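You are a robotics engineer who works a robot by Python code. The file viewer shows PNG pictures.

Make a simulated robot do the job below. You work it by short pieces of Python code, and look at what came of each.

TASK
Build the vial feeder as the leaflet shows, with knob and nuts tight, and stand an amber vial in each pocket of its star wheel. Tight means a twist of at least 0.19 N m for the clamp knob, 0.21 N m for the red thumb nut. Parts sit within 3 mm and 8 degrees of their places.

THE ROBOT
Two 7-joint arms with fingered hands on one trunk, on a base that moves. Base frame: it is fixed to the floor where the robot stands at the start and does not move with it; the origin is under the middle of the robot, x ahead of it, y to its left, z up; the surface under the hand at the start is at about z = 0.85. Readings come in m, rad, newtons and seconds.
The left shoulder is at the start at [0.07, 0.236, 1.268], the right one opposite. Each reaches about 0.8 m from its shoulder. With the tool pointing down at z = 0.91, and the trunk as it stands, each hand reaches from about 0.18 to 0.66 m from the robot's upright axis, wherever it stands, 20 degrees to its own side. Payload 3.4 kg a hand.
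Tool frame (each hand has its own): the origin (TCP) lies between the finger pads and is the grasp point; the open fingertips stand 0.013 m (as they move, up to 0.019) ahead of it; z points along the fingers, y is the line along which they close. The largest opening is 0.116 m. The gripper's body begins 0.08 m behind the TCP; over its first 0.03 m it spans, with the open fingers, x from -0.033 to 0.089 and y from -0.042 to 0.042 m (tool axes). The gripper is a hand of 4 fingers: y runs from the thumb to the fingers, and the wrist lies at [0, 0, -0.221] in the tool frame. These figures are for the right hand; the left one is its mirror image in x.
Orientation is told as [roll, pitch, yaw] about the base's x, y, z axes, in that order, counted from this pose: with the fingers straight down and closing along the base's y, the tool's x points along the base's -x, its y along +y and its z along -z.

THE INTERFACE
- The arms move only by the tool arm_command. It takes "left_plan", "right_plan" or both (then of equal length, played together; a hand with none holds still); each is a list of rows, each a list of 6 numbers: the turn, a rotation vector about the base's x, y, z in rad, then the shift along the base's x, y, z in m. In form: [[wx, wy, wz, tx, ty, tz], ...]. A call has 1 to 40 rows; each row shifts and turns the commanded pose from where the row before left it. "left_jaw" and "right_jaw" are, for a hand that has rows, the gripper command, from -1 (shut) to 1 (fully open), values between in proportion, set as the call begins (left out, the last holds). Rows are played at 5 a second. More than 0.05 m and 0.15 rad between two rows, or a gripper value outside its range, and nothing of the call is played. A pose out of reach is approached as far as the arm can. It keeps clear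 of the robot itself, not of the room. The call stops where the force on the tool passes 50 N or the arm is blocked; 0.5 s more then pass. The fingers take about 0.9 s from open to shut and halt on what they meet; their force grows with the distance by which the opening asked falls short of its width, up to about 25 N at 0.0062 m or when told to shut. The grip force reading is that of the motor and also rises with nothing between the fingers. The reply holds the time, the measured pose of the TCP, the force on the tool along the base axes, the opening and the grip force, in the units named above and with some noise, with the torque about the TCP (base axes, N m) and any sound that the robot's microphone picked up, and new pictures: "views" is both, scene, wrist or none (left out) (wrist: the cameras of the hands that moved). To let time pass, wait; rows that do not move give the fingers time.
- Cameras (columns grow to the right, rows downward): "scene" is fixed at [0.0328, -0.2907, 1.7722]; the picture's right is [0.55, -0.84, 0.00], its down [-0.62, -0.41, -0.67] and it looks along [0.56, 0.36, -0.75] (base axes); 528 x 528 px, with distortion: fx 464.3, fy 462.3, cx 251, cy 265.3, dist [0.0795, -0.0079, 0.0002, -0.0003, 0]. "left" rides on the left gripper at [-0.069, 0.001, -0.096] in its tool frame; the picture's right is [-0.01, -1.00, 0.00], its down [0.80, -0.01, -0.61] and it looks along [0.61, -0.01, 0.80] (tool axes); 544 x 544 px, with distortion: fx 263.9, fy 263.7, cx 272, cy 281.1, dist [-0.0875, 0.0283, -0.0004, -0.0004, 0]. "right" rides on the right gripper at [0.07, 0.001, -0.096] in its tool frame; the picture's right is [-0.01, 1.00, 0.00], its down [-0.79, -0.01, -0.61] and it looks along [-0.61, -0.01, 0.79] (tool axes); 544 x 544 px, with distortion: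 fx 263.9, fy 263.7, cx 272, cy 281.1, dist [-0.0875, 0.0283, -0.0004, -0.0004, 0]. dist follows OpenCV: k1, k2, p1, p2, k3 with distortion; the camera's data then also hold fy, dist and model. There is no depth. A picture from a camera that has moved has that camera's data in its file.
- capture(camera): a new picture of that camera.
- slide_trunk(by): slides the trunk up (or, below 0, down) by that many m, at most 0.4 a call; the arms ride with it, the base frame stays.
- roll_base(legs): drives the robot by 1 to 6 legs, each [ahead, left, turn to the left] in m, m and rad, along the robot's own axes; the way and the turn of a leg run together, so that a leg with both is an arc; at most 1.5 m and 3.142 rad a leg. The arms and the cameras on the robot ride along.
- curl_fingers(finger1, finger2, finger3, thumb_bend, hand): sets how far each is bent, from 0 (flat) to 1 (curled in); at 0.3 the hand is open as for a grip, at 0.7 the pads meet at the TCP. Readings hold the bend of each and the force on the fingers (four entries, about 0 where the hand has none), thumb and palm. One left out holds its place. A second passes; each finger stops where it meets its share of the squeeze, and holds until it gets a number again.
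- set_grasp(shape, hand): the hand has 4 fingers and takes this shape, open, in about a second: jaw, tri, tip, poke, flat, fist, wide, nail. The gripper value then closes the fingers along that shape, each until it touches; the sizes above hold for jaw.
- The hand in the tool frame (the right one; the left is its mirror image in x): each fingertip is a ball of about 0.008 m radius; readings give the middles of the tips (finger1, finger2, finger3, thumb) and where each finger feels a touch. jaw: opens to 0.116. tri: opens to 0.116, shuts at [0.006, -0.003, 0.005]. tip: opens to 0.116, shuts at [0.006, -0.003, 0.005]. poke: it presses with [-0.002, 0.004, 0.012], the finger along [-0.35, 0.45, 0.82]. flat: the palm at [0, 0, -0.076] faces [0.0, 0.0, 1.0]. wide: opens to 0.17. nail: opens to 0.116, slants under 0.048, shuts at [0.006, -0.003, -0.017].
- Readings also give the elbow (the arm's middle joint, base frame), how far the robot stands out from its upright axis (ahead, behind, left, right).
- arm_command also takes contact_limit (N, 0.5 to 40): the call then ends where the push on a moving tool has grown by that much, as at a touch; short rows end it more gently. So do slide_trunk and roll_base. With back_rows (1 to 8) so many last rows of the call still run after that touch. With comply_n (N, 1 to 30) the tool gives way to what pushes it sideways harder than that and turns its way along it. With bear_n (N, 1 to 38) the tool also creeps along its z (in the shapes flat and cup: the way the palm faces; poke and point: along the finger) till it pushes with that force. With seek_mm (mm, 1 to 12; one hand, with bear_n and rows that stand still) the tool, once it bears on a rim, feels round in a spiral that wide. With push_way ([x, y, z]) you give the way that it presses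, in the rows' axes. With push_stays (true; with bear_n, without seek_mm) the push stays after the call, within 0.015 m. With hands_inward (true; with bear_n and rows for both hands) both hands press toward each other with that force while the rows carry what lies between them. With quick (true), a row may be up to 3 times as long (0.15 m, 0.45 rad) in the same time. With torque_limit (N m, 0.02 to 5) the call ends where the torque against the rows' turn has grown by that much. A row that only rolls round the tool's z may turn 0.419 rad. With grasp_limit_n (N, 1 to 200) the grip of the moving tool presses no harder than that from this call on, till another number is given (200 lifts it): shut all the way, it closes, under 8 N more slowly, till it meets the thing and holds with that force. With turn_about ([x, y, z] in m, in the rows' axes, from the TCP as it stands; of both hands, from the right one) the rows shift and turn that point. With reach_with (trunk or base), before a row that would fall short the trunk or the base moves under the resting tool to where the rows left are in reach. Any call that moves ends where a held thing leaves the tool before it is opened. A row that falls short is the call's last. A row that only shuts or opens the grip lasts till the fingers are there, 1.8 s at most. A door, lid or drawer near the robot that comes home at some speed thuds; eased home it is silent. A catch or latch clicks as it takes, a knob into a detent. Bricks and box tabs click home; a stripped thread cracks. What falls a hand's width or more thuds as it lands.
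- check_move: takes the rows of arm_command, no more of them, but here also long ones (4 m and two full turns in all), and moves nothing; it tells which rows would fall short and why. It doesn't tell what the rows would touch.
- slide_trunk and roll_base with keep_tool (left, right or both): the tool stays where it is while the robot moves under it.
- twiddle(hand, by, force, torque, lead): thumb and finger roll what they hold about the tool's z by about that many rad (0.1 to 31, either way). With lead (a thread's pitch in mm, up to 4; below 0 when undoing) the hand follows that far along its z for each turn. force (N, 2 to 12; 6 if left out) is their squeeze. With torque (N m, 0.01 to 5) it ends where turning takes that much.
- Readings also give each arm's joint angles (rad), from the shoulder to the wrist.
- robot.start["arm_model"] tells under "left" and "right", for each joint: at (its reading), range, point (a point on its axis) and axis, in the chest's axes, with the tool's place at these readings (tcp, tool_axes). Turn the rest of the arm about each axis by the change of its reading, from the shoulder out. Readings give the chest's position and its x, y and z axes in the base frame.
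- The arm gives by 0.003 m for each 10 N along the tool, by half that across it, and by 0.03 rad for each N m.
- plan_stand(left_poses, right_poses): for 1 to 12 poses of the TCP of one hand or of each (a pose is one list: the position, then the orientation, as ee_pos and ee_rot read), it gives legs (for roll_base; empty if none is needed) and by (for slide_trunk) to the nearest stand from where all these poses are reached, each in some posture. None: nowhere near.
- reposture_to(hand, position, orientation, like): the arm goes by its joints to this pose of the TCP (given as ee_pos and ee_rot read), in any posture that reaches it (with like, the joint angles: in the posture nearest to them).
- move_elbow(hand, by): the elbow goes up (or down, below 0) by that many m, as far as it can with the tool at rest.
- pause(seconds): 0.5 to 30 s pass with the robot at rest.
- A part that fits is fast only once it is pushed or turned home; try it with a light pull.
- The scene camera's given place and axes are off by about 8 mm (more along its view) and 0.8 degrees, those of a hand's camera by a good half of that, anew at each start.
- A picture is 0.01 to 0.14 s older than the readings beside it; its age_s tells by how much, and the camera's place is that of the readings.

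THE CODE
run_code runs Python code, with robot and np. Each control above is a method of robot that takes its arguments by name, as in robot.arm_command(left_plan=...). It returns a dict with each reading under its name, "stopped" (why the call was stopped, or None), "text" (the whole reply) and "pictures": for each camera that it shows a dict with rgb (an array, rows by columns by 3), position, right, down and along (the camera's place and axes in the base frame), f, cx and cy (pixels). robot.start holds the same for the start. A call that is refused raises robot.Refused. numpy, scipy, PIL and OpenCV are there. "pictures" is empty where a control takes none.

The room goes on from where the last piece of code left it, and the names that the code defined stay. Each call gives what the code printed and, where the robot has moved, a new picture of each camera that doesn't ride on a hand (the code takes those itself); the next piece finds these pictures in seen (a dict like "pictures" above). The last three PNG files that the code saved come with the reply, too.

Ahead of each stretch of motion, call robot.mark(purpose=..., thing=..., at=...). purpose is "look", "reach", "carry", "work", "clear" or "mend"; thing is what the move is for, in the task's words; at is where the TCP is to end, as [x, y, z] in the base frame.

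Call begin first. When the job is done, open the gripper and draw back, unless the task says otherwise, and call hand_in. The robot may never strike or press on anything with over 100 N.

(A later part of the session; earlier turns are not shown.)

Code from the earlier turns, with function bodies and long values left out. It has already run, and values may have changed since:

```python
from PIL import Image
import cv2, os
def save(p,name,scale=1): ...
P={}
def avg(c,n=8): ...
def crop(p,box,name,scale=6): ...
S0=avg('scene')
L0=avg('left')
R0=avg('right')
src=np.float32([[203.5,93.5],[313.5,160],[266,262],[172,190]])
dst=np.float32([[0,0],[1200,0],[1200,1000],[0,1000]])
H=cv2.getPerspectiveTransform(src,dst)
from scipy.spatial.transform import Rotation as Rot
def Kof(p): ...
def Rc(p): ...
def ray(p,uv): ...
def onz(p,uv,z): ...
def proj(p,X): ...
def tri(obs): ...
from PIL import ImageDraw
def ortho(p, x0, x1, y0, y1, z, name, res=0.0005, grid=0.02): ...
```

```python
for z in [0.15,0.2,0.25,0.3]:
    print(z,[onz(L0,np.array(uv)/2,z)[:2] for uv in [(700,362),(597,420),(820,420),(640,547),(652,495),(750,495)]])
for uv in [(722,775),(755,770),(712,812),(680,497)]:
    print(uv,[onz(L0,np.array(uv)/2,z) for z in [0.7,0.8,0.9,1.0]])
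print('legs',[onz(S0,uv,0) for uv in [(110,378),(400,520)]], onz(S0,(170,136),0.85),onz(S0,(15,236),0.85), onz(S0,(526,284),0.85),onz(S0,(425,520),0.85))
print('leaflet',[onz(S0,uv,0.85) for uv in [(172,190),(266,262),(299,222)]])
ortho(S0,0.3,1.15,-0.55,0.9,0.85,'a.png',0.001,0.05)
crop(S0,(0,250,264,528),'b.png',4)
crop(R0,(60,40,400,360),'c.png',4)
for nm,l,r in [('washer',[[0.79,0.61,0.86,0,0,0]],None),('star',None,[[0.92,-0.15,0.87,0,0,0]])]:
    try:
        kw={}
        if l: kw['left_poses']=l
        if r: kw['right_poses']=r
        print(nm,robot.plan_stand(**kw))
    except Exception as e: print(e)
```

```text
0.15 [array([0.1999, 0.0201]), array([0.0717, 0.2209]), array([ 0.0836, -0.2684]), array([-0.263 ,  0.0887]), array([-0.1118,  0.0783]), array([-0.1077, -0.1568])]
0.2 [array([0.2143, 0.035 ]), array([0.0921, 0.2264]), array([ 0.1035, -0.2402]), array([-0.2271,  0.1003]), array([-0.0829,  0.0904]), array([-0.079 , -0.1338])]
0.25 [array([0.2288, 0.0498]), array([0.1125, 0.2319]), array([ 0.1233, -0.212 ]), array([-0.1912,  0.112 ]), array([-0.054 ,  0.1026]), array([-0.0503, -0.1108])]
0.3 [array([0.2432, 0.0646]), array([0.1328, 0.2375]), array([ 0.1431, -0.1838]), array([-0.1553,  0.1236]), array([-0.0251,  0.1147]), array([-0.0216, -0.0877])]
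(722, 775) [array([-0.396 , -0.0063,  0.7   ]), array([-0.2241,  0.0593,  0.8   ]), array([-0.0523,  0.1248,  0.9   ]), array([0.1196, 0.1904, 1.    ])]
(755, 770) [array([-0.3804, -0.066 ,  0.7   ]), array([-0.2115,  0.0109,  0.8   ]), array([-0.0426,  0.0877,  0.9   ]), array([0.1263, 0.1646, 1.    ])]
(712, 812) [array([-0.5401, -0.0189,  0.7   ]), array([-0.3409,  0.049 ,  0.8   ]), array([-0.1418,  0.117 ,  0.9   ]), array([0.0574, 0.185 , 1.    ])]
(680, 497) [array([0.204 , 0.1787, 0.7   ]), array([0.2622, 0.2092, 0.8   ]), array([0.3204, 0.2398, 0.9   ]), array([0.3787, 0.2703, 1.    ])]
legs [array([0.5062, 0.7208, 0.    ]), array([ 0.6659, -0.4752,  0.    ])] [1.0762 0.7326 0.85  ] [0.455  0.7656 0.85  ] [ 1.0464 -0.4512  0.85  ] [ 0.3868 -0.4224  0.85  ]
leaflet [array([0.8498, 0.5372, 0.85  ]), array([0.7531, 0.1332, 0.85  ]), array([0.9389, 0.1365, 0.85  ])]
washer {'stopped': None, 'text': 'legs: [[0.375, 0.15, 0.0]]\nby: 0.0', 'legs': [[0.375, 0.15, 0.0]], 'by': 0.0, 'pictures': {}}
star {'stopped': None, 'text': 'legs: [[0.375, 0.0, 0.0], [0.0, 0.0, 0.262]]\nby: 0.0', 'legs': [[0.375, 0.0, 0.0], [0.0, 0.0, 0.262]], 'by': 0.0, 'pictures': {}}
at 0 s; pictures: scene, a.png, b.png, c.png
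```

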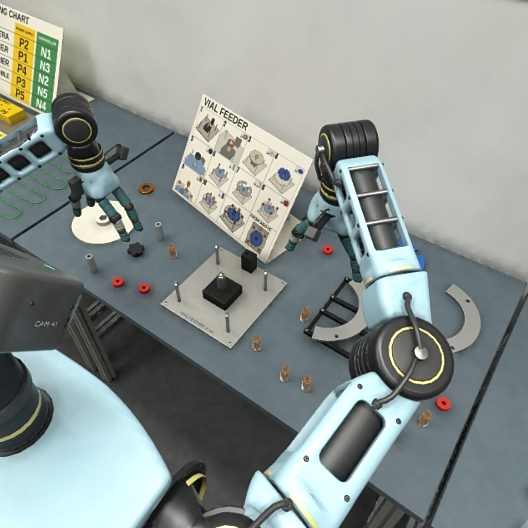

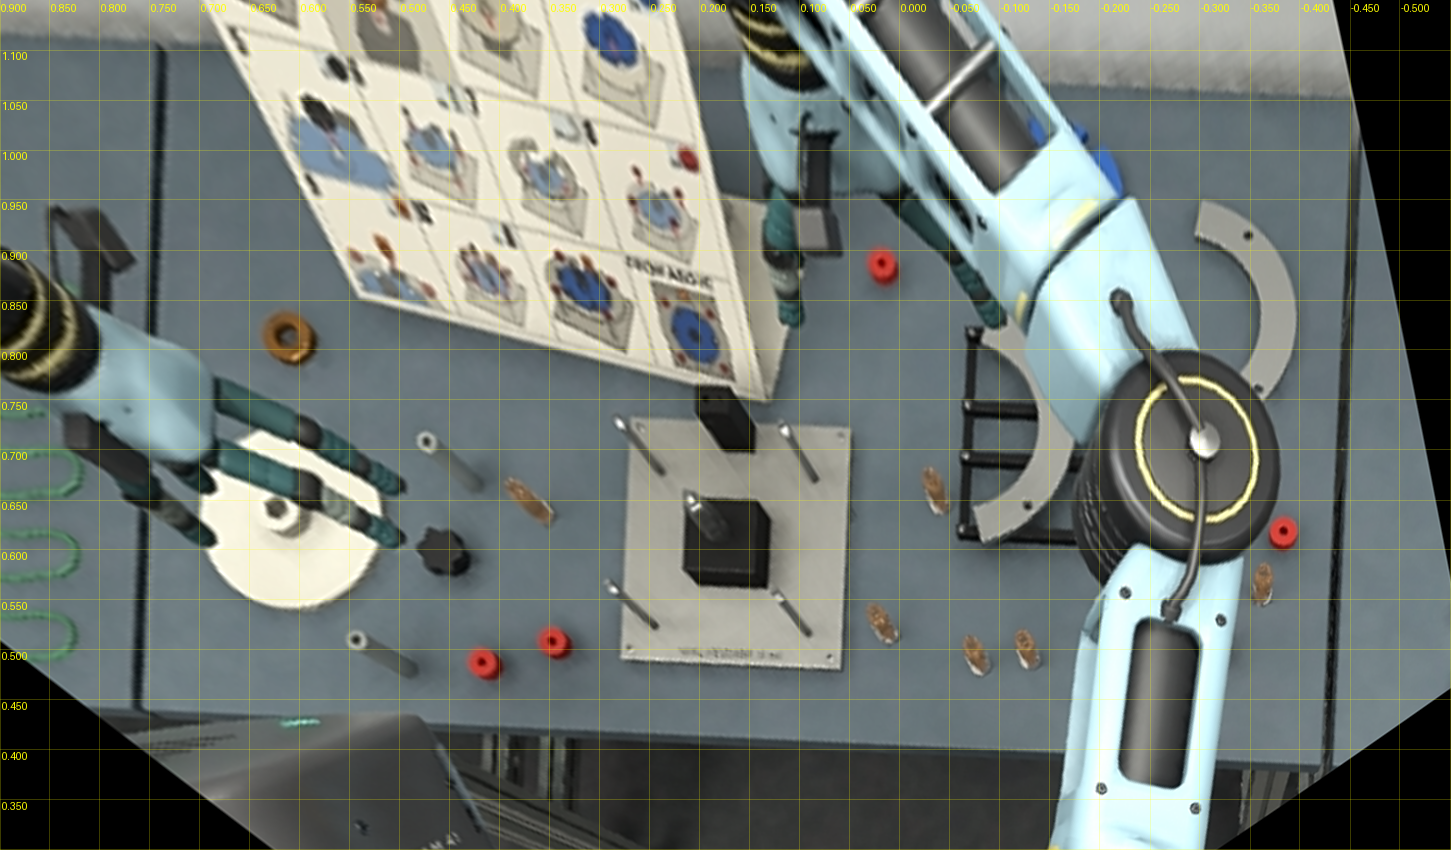

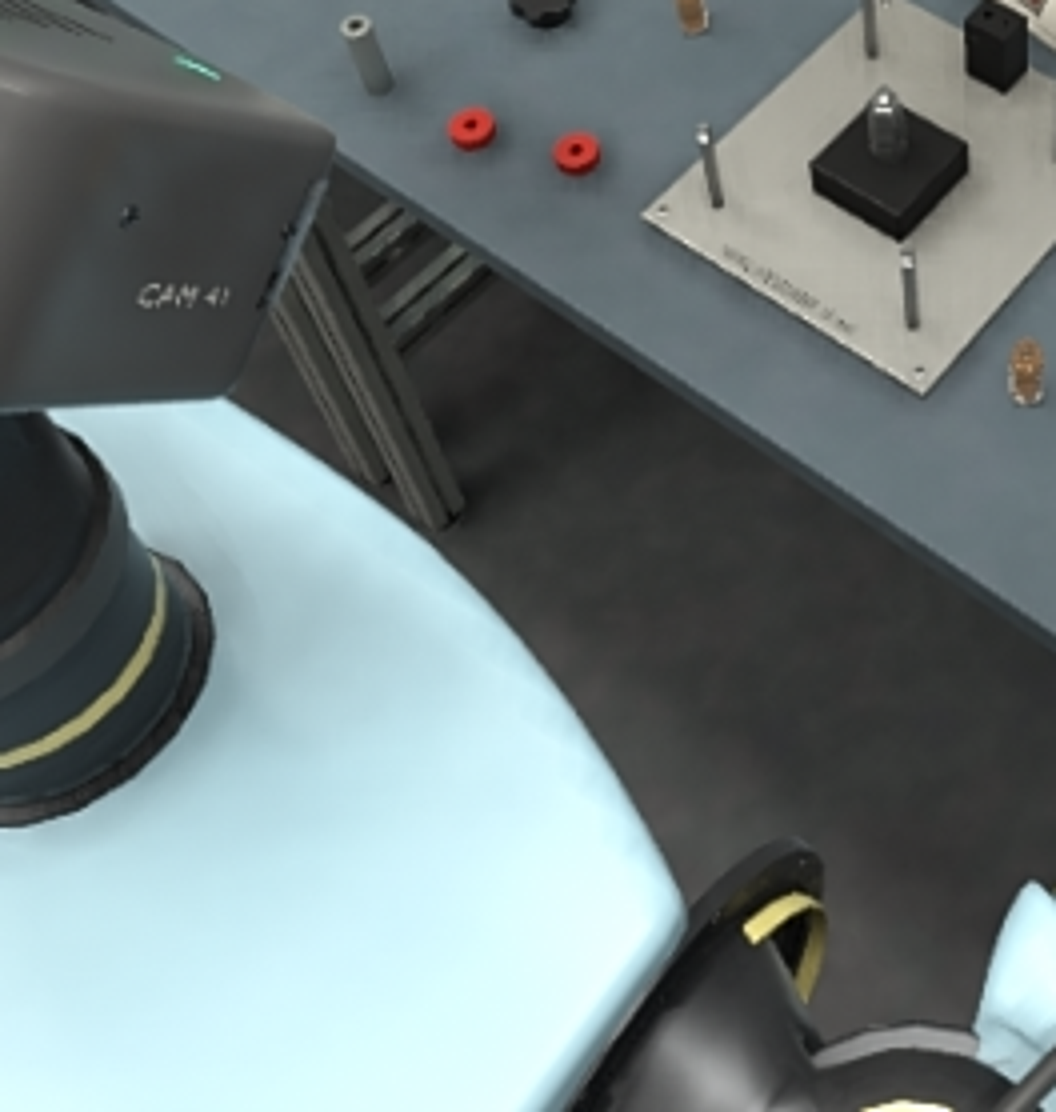

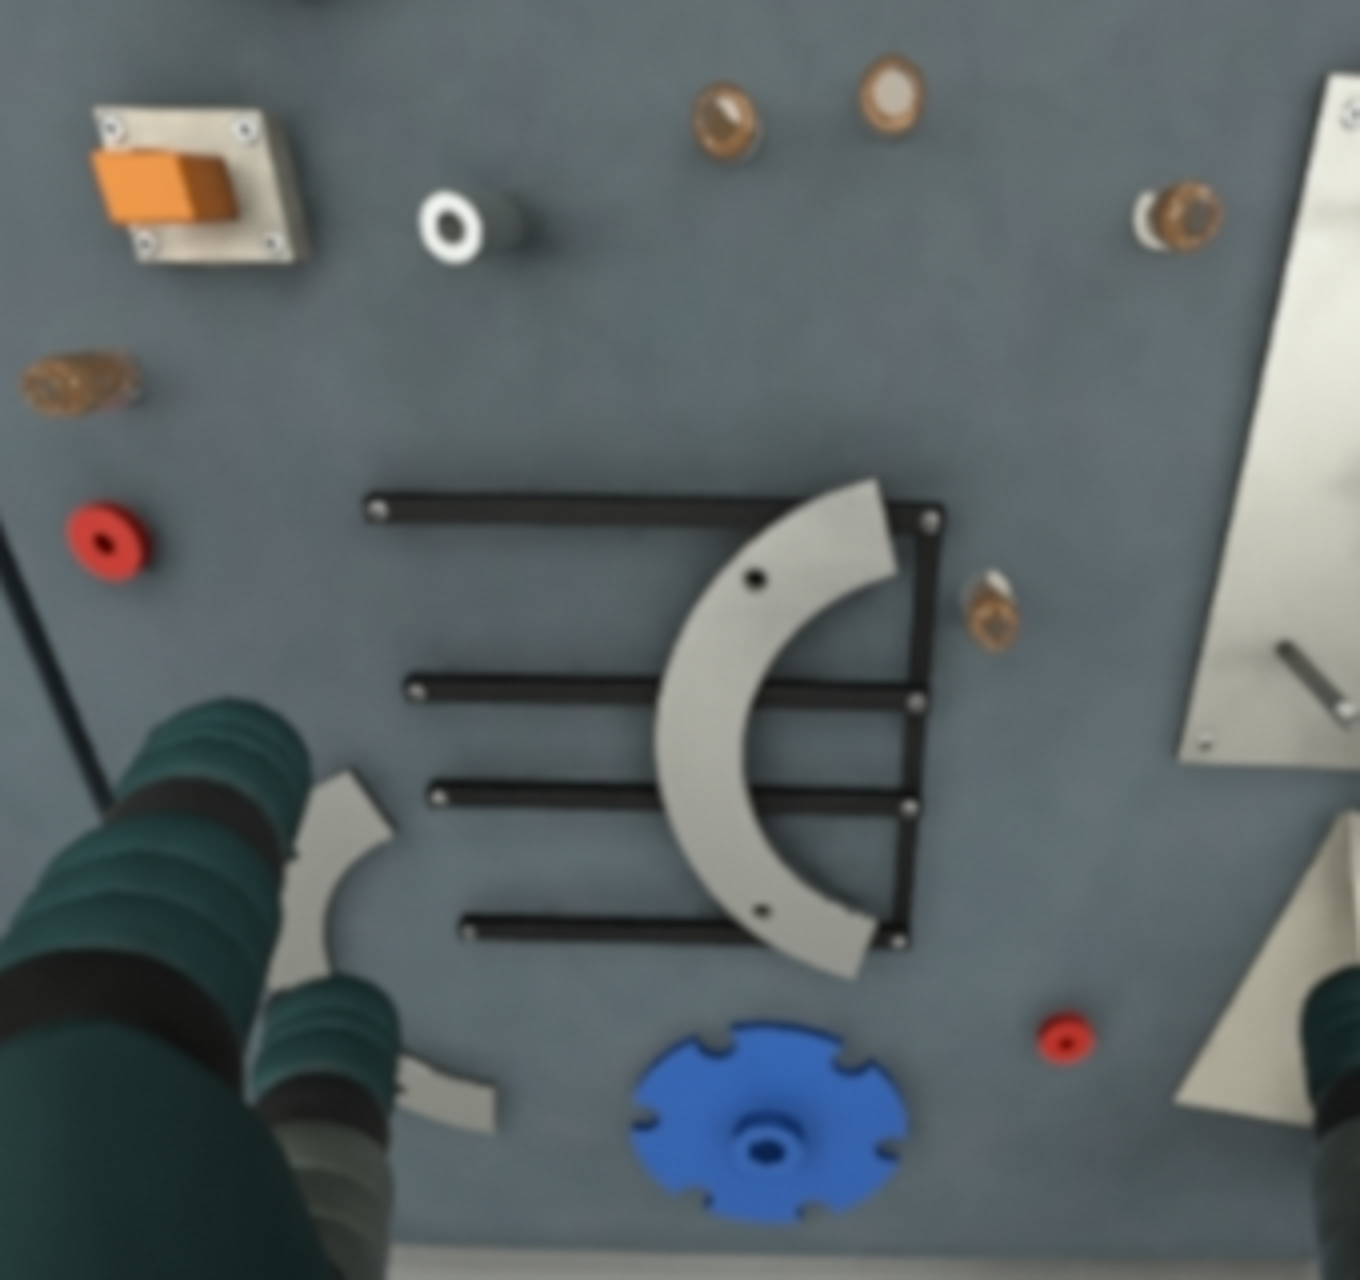

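```python
ps=[robot.capture(camera='left') for i in range(10)]
print(ps[0].keys())
print(np.array([np.r_[p['pictures']['left']['position'],p['pictures']['left']['along']] for p in ps]))
print(np.std([p['pictures']['left']['rgb'].astype(float) for p in ps],0).mean())
print(robot.start['text'][-600:])
print([m for m in dir(robot) if not m.startswith('_')])
import inspect
for m in ['arm_command','mark','twiddle','check_move','pause','roll_base','set_grasp']:
    try: print(m,inspect.signature(getattr(robot,m)),getattr(robot,m).__doc__)
    except Exception as e: print(m,e)
# leaflet top corners
A=onz(S0,(172,190),0.853);B=onz(S0,(266,262),0.853);e=(B-A)/np.linalg.norm(B-A)
for Q,uv in [(A,(203.5,93.5)),(B,(313.5,160))]:
    d=ray(S0,uv);o=S0['position'];t=((Q-o)@e)/(d@e);print(o+t*d)
```

```text
dict_keys(['stopped', 'text', 'taken', 'pictures'])
[[ 0.5114  0.3399  1.228  -0.6078 -0.0069 -0.794 ]
 [ 0.5114  0.3399  1.228  -0.6078 -0.0069 -0.794 ]
 [ 0.5114  0.3399  1.228  -0.6078 -0.0069 -0.794 ]
 [ 0.5114  0.3399  1.228  -0.6078 -0.0069 -0.794 ]
 [ 0.5114  0.3399  1.228  -0.6078 -0.0069 -0.794 ]
 [ 0.5114  0.3399  1.228  -0.6078 -0.0069 -0.794 ]
 [ 0.5114  0.3399  1.228  -0.6078 -0.0069 -0.794 ]
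 [ 0.5114  0.3399  1.228  -0.6078 -0.0069 -0.794 ]
 [ 0.5114  0.3399  1.228  -0.6078 -0.0069 -0.794 ]
 [ 0.5114  0.3399  1.228  -0.6078 -0.0069 -0.794 ]]
4.291177119850055
force: 0.0
right_shape: jaw
right_bend: [0.3, 0.3, 0.3, 0.3]
right_finger forces: [0.1, 0.0, 0.1, 0.1, 0.0, 0.1]
right_fingertips: [[0.0187, 0.0657, 0.0053], [-0.0184, 0.0652, 0.0054], [-0.0187, -0.0665, 0.0048], [0.0193, -0.0666, 0.0053]]
right_joint angles: [1.651, 0.272, -1.236, 1.086, -1.672, 1.92, 2.379]
right_elbow: [0.3393, -0.2829, 1.2983]
trunk travel left (down, up): [-0.775, 0.165]
robot x, y, heading: [0.0005, -0.0002, -0.004]
stands out: [0.612, 0.263, 0.553, 0.357]
chest position: [0.0044, 0.0013, 1.2683]
chest axes: [[1.0, 0.0, -0.0031], [0.0, 1.0, -0.001], [0.0031, 0.001, 1.0]]
['Refused', 'start']
arm_command (**given) None
mark (**given) None
twiddle (**given) None
check_move (**given) None
pause (**given) None
roll_base (**given) None
set_grasp (**given) None
[0.9953 0.4991 1.1119]
[0.8979 0.0966 1.1049]
at 0 s; pictures: none, as the robot has not moved
```

```python
import pickle,time
AM=robot.start['arm_model']
R_DOWN=np.diag([-1.,1,-1])
def Rt(rpy): return Rot.from_euler('xyz',rpy).as_matrix()@R_DOWN
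def Ry(deg,tilt=None):
    R=Rt([0,0,np.radians(deg)])
    if tilt is not None: R=Rot.from_rotvec(tilt).as_matrix()@R
    return R
def rpy(R): return Rot.from_matrix(R@R_DOWN.T).as_euler('xyz')
def fk(h,q):
    m=AM[h];R=np.eye(3);t=np.zeros(3);pts=[];axs=[]
    for i in range(7):
        a=np.array(m['axis'][i]);a/=np.linalg.norm(a);p=np.array(m['point'][i])
        pts.append(R@p+t);axs.append(R@a)
        Ri=Rot.from_rotvec(a*(q[i]-m['at'][i])).as_matrix()
        t=t+R@(p-Ri@p);R=R@Ri
    return R@np.array(m['tcp'])+t,R@np.array(m['tool_axes']).T,np.array(pts),np.array(axs)
from scipy.optimize import least_squares
def ik(h,pos,R,base,q0=None,zc=1.268,w=0.003):
    Rb=Rot.from_euler('z',base[2]).as_matrix()
    p=Rb.T@(np.array(pos)-[base[0],base[1],zc])-[0.004,0,0];Rl=Rb.T@R
    lo,hi=np.array(AM[h]['range']).T
    q0=np.array(AM[h]['at'] if q0 is None else q0)
    def f(q):
        a,b,_,_=fk(h,q); return np.r_[a-p,0.3*Rot.from_matrix(b@Rl.T).as_rotvec(),w*(q-q0)]
    s=least_squares(f,np.clip(q0,lo+.03,hi-.03),bounds=(lo+.02,hi-.02))
    return s.x,np.linalg.norm(s.fun[:6]),Rb@fk(h,s.x)[2][3]+[base[0],base[1],zc]
def wristd(h,pos,base,zc=1.268):
    Rb=Rot.from_euler('z',base[2]).as_matrix()
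    p=Rb.T@(np.array(pos)+[0,0,0.221]-[base[0],base[1],zc])
    return np.linalg.norm(p-[0.07,0.236 if h=='left' else -0.236,0]),p[:2]
items={'washer':('left',[0.79,0.61,0.857]),'disc':('left',[0.605,0.60,0.87]),'knob':('left',[0.575,0.455,0.87]),'sp1':('left',[0.465,0.495,0.9]),'sp2':('left',[0.645,0.425,0.9]),
'shaftL':('left',[0.58,0.165,0.92]),'shaftR':('right',[0.58,0.165,0.92]),'studNL':('left',[0.505,0.243,0.92]),'studNR':('right',[0.5,0.088,0.92]),'post':('right',[0.69,0.16,0.95]),
'star':('right',[0.915,-0.145,0.87]),'nut4':('right',[0.86,0.017,0.857]),'g2':('right',[0.82,-0.385,0.85]),'g1':('right',[0.69,-0.16,0.87]),'sp4':('right',[0.43,-0.265,0.9]),'sens':('right',[0.483,-0.31,0.9])}
for base in [(0.15,0.1,0),(0.2,0.12,0),(0.24,0.2,0),(0.3,0.05,0),(0.32,0.0,0),(0.26,0.02,0.3)]:
    print(base,' '.join('%s:%.3f'%(k,wristd(h,p,base)[0]) for k,(h,p) in items.items()))
for h in ['left','right']:
    P_=np.array(AM[h]['point']);print(np.linalg.norm(P_[3]-P_[1]),np.linalg.norm(P_[5]-P_[3]))
    q=np.array(AM[h]['at']);q[3]=0.035;p=fk(h,q)[2];print(np.linalg.norm(p[5]-p[1]))
r=robot.check_move(left_plan=[[0,0,-3.0,0.1,0.05,0]]);print(r)
```

```text
(0.15, 0.1, 0) washer:0.660 disc:0.499 knob:0.414 sp1:0.327 sp2:0.458 shaftL:0.418 shaftR:0.486 studNL:0.326 studNR:0.380 post:0.564 star:0.717 nut4:0.685 g2:0.679 g1:0.503 sp4:0.287 sens:0.348
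(0.2, 0.12, 0) washer:0.609 disc:0.451 knob:0.366 sp1:0.281 sp2:0.409 shaftL:0.386 shaftR:0.437 studNL:0.290 studNR:0.333 post:0.512 star:0.669 nut4:0.634 g2:0.643 g1:0.458 sp4:0.263 sens:0.323
(0.24, 0.2, 0) washer:0.545 disc:0.381 knob:0.319 sp1:0.222 sp2:0.366 shaftL:0.403 shaftR:0.360 studNL:0.302 studNR:0.260 post:0.438 star:0.640 nut4:0.584 g2:0.649 g1:0.437 sp4:0.297 sens:0.356
(0.3, 0.05, 0) washer:0.563 disc:0.430 knob:0.319 sp1:0.273 sp2:0.341 shaftL:0.274 shaftR:0.428 studNL:0.190 studNR:0.329 post:0.481 star:0.574 nut4:0.563 g2:0.530 g1:0.367 sp4:0.177 sens:0.223
(0.32, 0.0, 0) washer:0.580 disc:0.458 knob:0.337 sp1:0.307 sp2:0.350 shaftL:0.239 shaftR:0.462 studNL:0.171 studNR:0.365 post:0.506 star:0.561 nut4:0.567 g2:0.496 g1:0.357 sp4:0.155 sens:0.189
(0.26, 0.02, 0.3) washer:0.662 disc:0.514 knob:0.410 sp1:0.342 sp2:0.444 shaftL:0.361 shaftR:0.415 studNL:0.279 studNR:0.318 post:0.463 star:0.549 nut4:0.540 g2:0.508 g1:0.344 sp4:0.171 sens:0.212
0.2749956363290152 0.3048832891452072
0.577937712528519
0.27500634538133845 0.3048628708124359
0.5779275790275511
{'stopped': None, 'text': 'every row is in reach\nleft fingertips at the last pose, as now bent (base frame): [[0.53, 0.32, 1.128], [0.568, 0.326, 1.128], [0.549, 0.457, 1.128], [0.512, 0.451, 1.128]]', 'every row is in reach': '', 'left fingertips at the last pose, as now bent (base frame)': [[0.53, 0.32, 1.128], [0.568, 0.326, 1.128], [0.549, 0.457, 1.128], [0.512, 0.451, 1.128]], 'pictures': {}}
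at 0 s; pictures: scene
```

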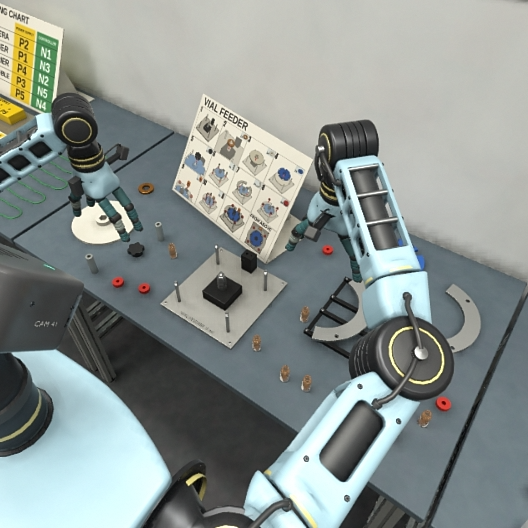

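```python
from scipy.interpolate import CubicSpline
from scipy.ndimage import gaussian_filter1d
LAST=dict(robot.start); LOG=[]; PICS={'S0':S0,'L0':L0,'R0':R0}
YAW={'left':0.0,'right':0.0}
for k,h in [('L0','left'),('R0','right')]:
    PICS[k]['rd']=dict(robot.start); PICS[k]['h']=h
def upd(r):
    for k,v in r.items():
        if k!='pictures': LAST[k]=v
    for h in YAW:
        y=np.degrees(LAST[h+'_ee_rot'][2]); YAW[h]=y+360*round((YAW[h]-y)/360)
    LOG.append({k:v for k,v in r.items() if k!='pictures'})
    return r
def pos(h): return np.array(LAST[h+'_ee_pos'])
def ori(h): return Rt(LAST[h+'_ee_rot'])
def vec(h):
    t=Rot.from_matrix(ori(h)@Ry(YAW[h]).T).as_rotvec()
    return np.r_[pos(h),YAW[h],t[:2]]
def R_of(v): return Ry(v[3],[v[4],v[5],0])
def show(h,r=None):
    r=r or LAST
    print(h,'pos',r[h+'_ee_pos'],'rot',np.round(np.degrees(r[h+'_ee_rot']),2),'F',r[h+'_ft_force'],'T',r[h+'_ft_torque'],'gap',r[h+'_finger_gap'],'grip',r[h+'_grip_force'],'q',r[h+'_joint angles'],'stopped',r['stopped'],'t',r['clock'])
def extra(r):
    ks=('clock','left_','right_','trunk travel','robot x','stands out','chest')
    print('\n'.join('  > '+l for l in r['text'].split('\n') if not l.startswith(ks)))
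def dense(h,wps,rnd=0.03):
    V=[vec(h)]
    for w in wps:
        w=list(w)
        if len(w)==3: w=w+[V[-1][3]]
        if len(w)==4: w=w+[0,0]
        V.append(np.array(w,float))
    V=np.array(V)
    d=np.diff(V,axis=0)
    L=np.maximum.reduce([np.linalg.norm(d[:,:3],axis=1),np.hypot(np.radians(d[:,3]),np.linalg.norm(d[:,4:],axis=1))/3,np.full(len(d),1e-5)])
    s=np.r_[0,np.cumsum(L)];ss=np.linspace(0,s[-1],600)
    D=np.stack([np.interp(ss,s,V[:,i]) for i in range(6)],1)
    if len(V)>2 and rnd>0:
        sg=min(rnd/2/(ss[1]-ss[0]),100);n=int(4*sg)+2
        ext=np.r_[2*D[0]-D[n:0:-1],D,2*D[-1]-D[-2:-n-2:-1]]
        D=gaussian_filter1d(ext,sg,axis=0)[n:-n]
    return D,s[-1]
def nrows(L,step): return max(2,int(np.ceil(L/step+2)))
def rows_of(D,n):
    w=np.ones(n)
    if n>=6: w[:2]=[.35,.75];w[-3:]=[.8,.5,.2]
    elif n>=3: w[0]=.6;w[-1]=.45
    u=np.r_[0,np.cumsum(w)]/w.sum()*(len(D)-1)
    Q=np.stack([np.interp(u,np.arange(len(D)),D[:,i]) for i in range(6)],1)
    return [list(Rot.from_matrix(R_of(b)@R_of(a).T).as_rotvec())+list(b[:3]-a[:3]) for a,b in zip(Q[:-1],Q[1:])]
def move(left=None,right=None,step=0.044,rnd=0.03,check=False,still=0,quiet=False,**kw):
    Ds={h:dense(h,w,rnd) for h,w in [('left',left),('right',right)] if w is not None}
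    n=max(nrows(L,step) for D,L in Ds.values())
    while True:
        plans={h:rows_of(D,n) for h,(D,L) in Ds.items()}
        if all(np.linalg.norm(r[:3])<0.149 and np.linalg.norm(r[3:])<0.0495 for p in plans.values() for r in p): break
        n+=1
    plans={h:[[float(x) for x in r] for r in p]+[[0.]*6]*still for h,p in plans.items()}
    if check:
        r=robot.check_move(**{h+'_plan':p for h,p in plans.items()});print(n,'rows:',r['text']);return r
    if n+still>40: raise ValueError('too many rows %d'%n)
    r=robot.arm_command(**{h+'_plan':p for h,p in plans.items()},**kw)
    for h,(D,L) in Ds.items():
        YAW[h]=D[-1][3] if not r['stopped'] else (YAW[h]+D[-1][3])/2
    upd(r)
    if not quiet:
        for h in Ds: show(h)
        extra(r)
    return r
def snap(h,name,n=6,png=None,scale=2):
    p=avg(h,n);p['rd']=dict(LAST);p['h']=h;PICS[name]=p
    if png: save(p,png,scale)
    return p
def mark(purpose,thing,at): robot.mark(purpose=purpose,thing=thing,at=[float(x) for x in at])
Lw=[[0.55,0.33,1.08,-190]];Rw=[[0.40,-0.20,1.15,20]]
move(left=Lw,right=Rw,check=True)
mark('look','leaflet',Lw[-1][:3])
r=move(left=Lw,right=Rw)
print(r['text'])
L1=snap('left','L1',png='a.png');R1=snap('right','R1',png='b.png')
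```

```text
28 rows: every row is in reach
left fingertips at the last pose, as now bent (base frame): [[0.52, 0.267, 1.077], [0.557, 0.26, 1.077], [0.58, 0.39, 1.077], [0.543, 0.397, 1.077]]
right fingertips at the last pose, as now bent (base frame): [[0.358, -0.146, 1.145], [0.394, -0.133, 1.145], [0.439, -0.257, 1.145], [0.403, -0.27, 1.145]]
left pos [0.5488, 0.329, 1.0838] rot [  0.    -0.17 169.94] F [-0.3, 0.4, -0.2] T [0.0, 0.02, 0.01] gap 0.1157 grip 0.1 q [1.358, 0.857, -1.121, 1.346, 1.363, -1.819, -1.314] stopped None t 7.0
right pos [0.3984, -0.2021, 1.1495] rot [-0.06 -0.46 19.82] F [-0.8, 0.4, -1.1] T [0.05, 0.0, -0.03] gap 0.1159 grip 0.0 q [1.742, 1.012, -1.412, 2.08, -1.347, 1.782, 2.325] stopped None t 7.0
  > left joints allow a turn about the tool's z of: [1.571, -4.363]
  > right joints allow a turn about the tool's z of: [0.698, -5.236]
clock: 7.0
left_ee_pos: [0.5488, 0.329, 1.0838]
left_ee_rot: [0.0, -0.003, 2.966]
left_ft_force: [-0.3, 0.4, -0.2]
left_ft_torque: [0.0, 0.02, 0.01]
left_finger_gap: 0.1157
left_grip_force: 0.1
left_shape: jaw
left_bend: [0.3, 0.3, 0.3, 0.3]
left_finger forces: [0.2, 0.0, 0.0, 0.0, 0.0, 0.0]
left_fingertips: [[-0.0183, 0.0661, 0.0048], [0.0184, 0.0655, 0.0051], [0.0197, -0.0668, 0.005], [-0.0196, -0.0665, 0.0051]]
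left_joint angles: [1.358, 0.857, -1.121, 1.346, 1.363, -1.819, -1.314]
left_elbow: [0.2677, 0.4277, 1.2389]
right_ee_pos: [0.3984, -0.2021, 1.1495]
right_ee_rot: [-0.001, -0.008, 0.346]
right_ft_force: [-0.8, 0.4, -1.1]
right_ft_torque: [0.05, 0.0, -0.03]
right_finger_gap: 0.1159
right_grip_force: 0.0
right_shape: jaw
right_bend: [0.3, 0.3, 0.3, 0.3]
right_finger forces: [0.0, 0.1, 0.0, 0.0, 0.1, 0.1]
right_fingertips: [[0.0187, 0.0657, 0.0053], [-0.0184, 0.0652, 0.0054], [-0.0187, -0.0665, 0.0048], [0.0193, -0.0666, 0.0053]]
right_joint angles: [1.742, 1.012, -1.412, 2.08, -1.347, 1.782, 2.325]
right_elbow: [0.236, -0.4494, 1.2988]
left joints allow a turn about the tool's z of: [1.571, -4.363]
right joints allow a turn about the tool's z of: [0.698, -5.236]
trunk travel left (down, up): [-0.775, 0.165]
robot x, y, heading: [0.0005, -0.0002, -0.004]
stands out: [0.598, 0.263, 0.497, 0.519]
chest position: [0.0035, 0.0013, 1.2669]
chest axes: [[1.0, 0.0, -0.0028], [0.0, 1.0, -0.0002], [0.0028, 0.0002, 1.0]]
at 7 s; pictures: scene, a.png, b.png
```

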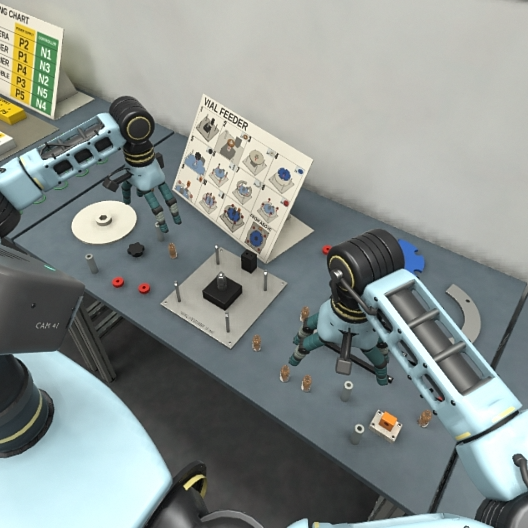

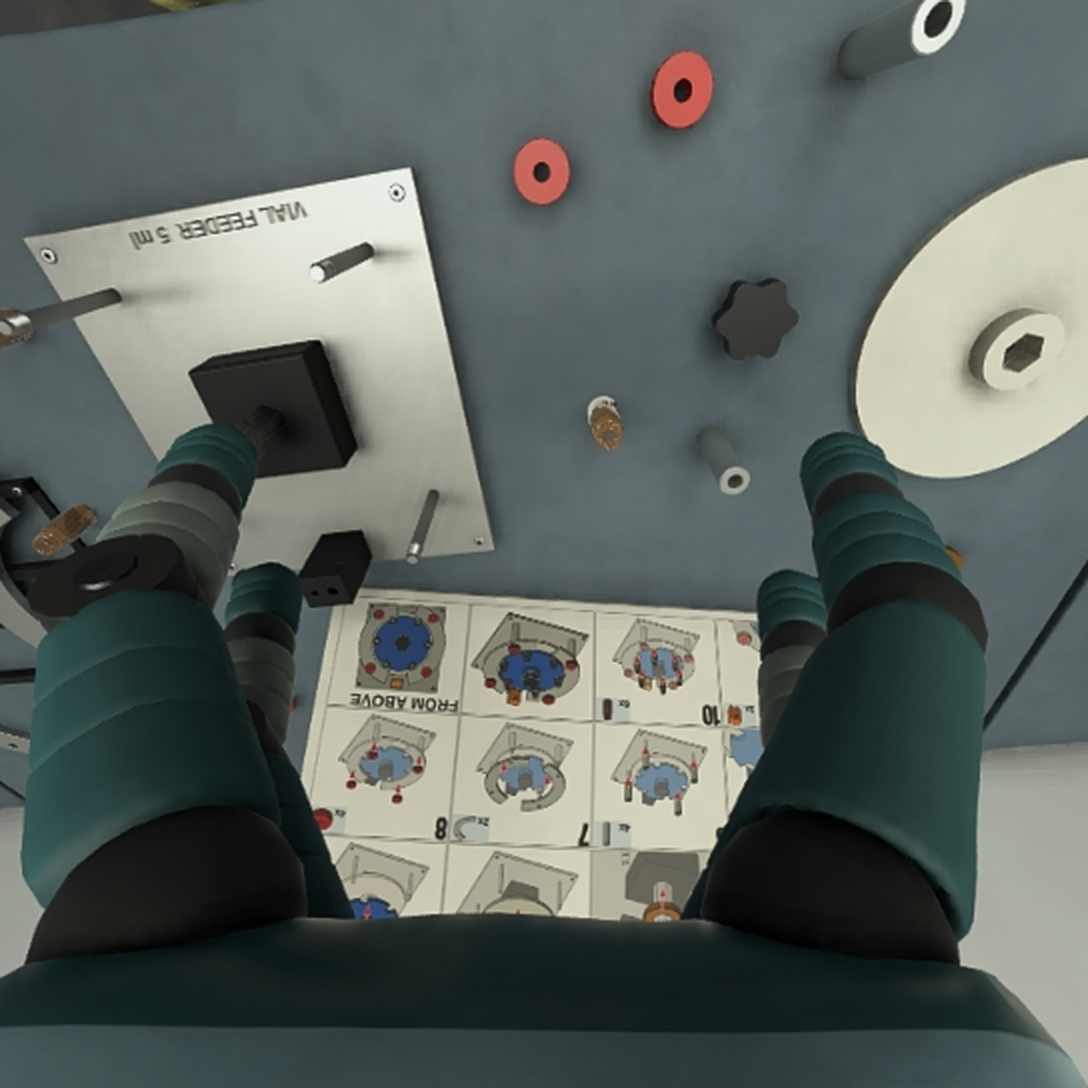

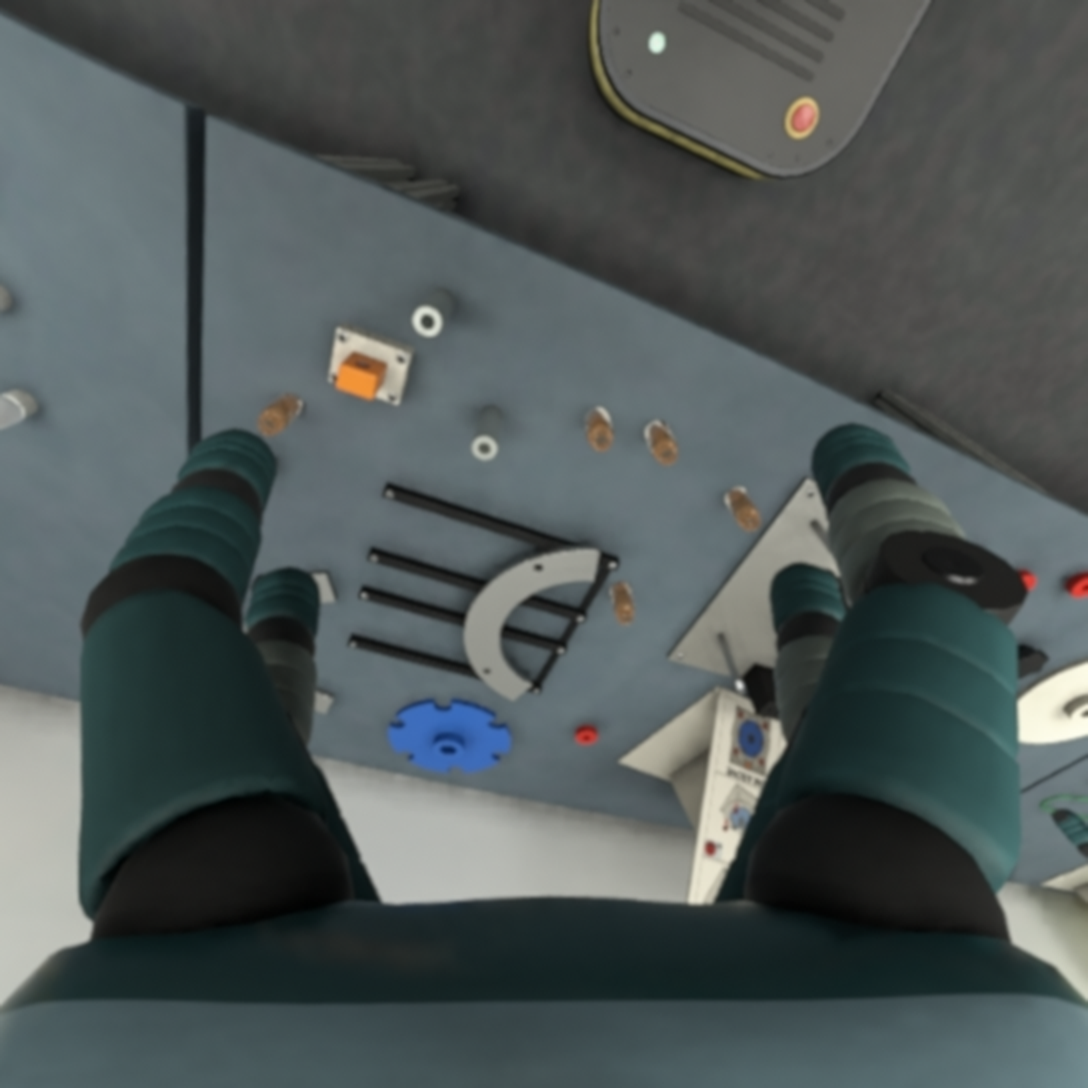

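```python
L1=snap('left','L1',n=16)
im=Image.fromarray(L1['rgb']).crop((145,285,390,465)).rotate(180);im.resize((im.width*6,im.height*6),Image.LANCZOS).save('a.png')
crop(L1,(0,70,272,310),'b.png',5)
crop(L1,(240,0,544,260),'c.png',4)
for k in ['L0','L1','R0','R1']:
    p=PICS[k];h=p['h'];R=Rt(p['rd'][h+'_ee_rot']);print(k,R.T@(p['position']-p['rd'][h+'_ee_pos']),R.T@p['along'],R.T@p['right'])
```

```text
L0 [-0.0705 -0.0007 -0.0957] [ 0.6062 -0.0075  0.7952] [-0.0116 -1.     -0.0006]
L1 [-0.0673  0.0017 -0.0947] [ 0.6067 -0.0072  0.7949] [-0.0105 -0.9999 -0.0009]
R0 [ 0.0703 -0.0002 -0.0966] [-0.6085 -0.0055  0.7936] [-0.0103  1.     -0.0009]
R1 [ 0.0679 -0.0003 -0.0962] [-0.606  -0.0059  0.7955] [-0.0082  1.      0.0011]
at 7 s; pictures: a.png, b.png, c.png
```

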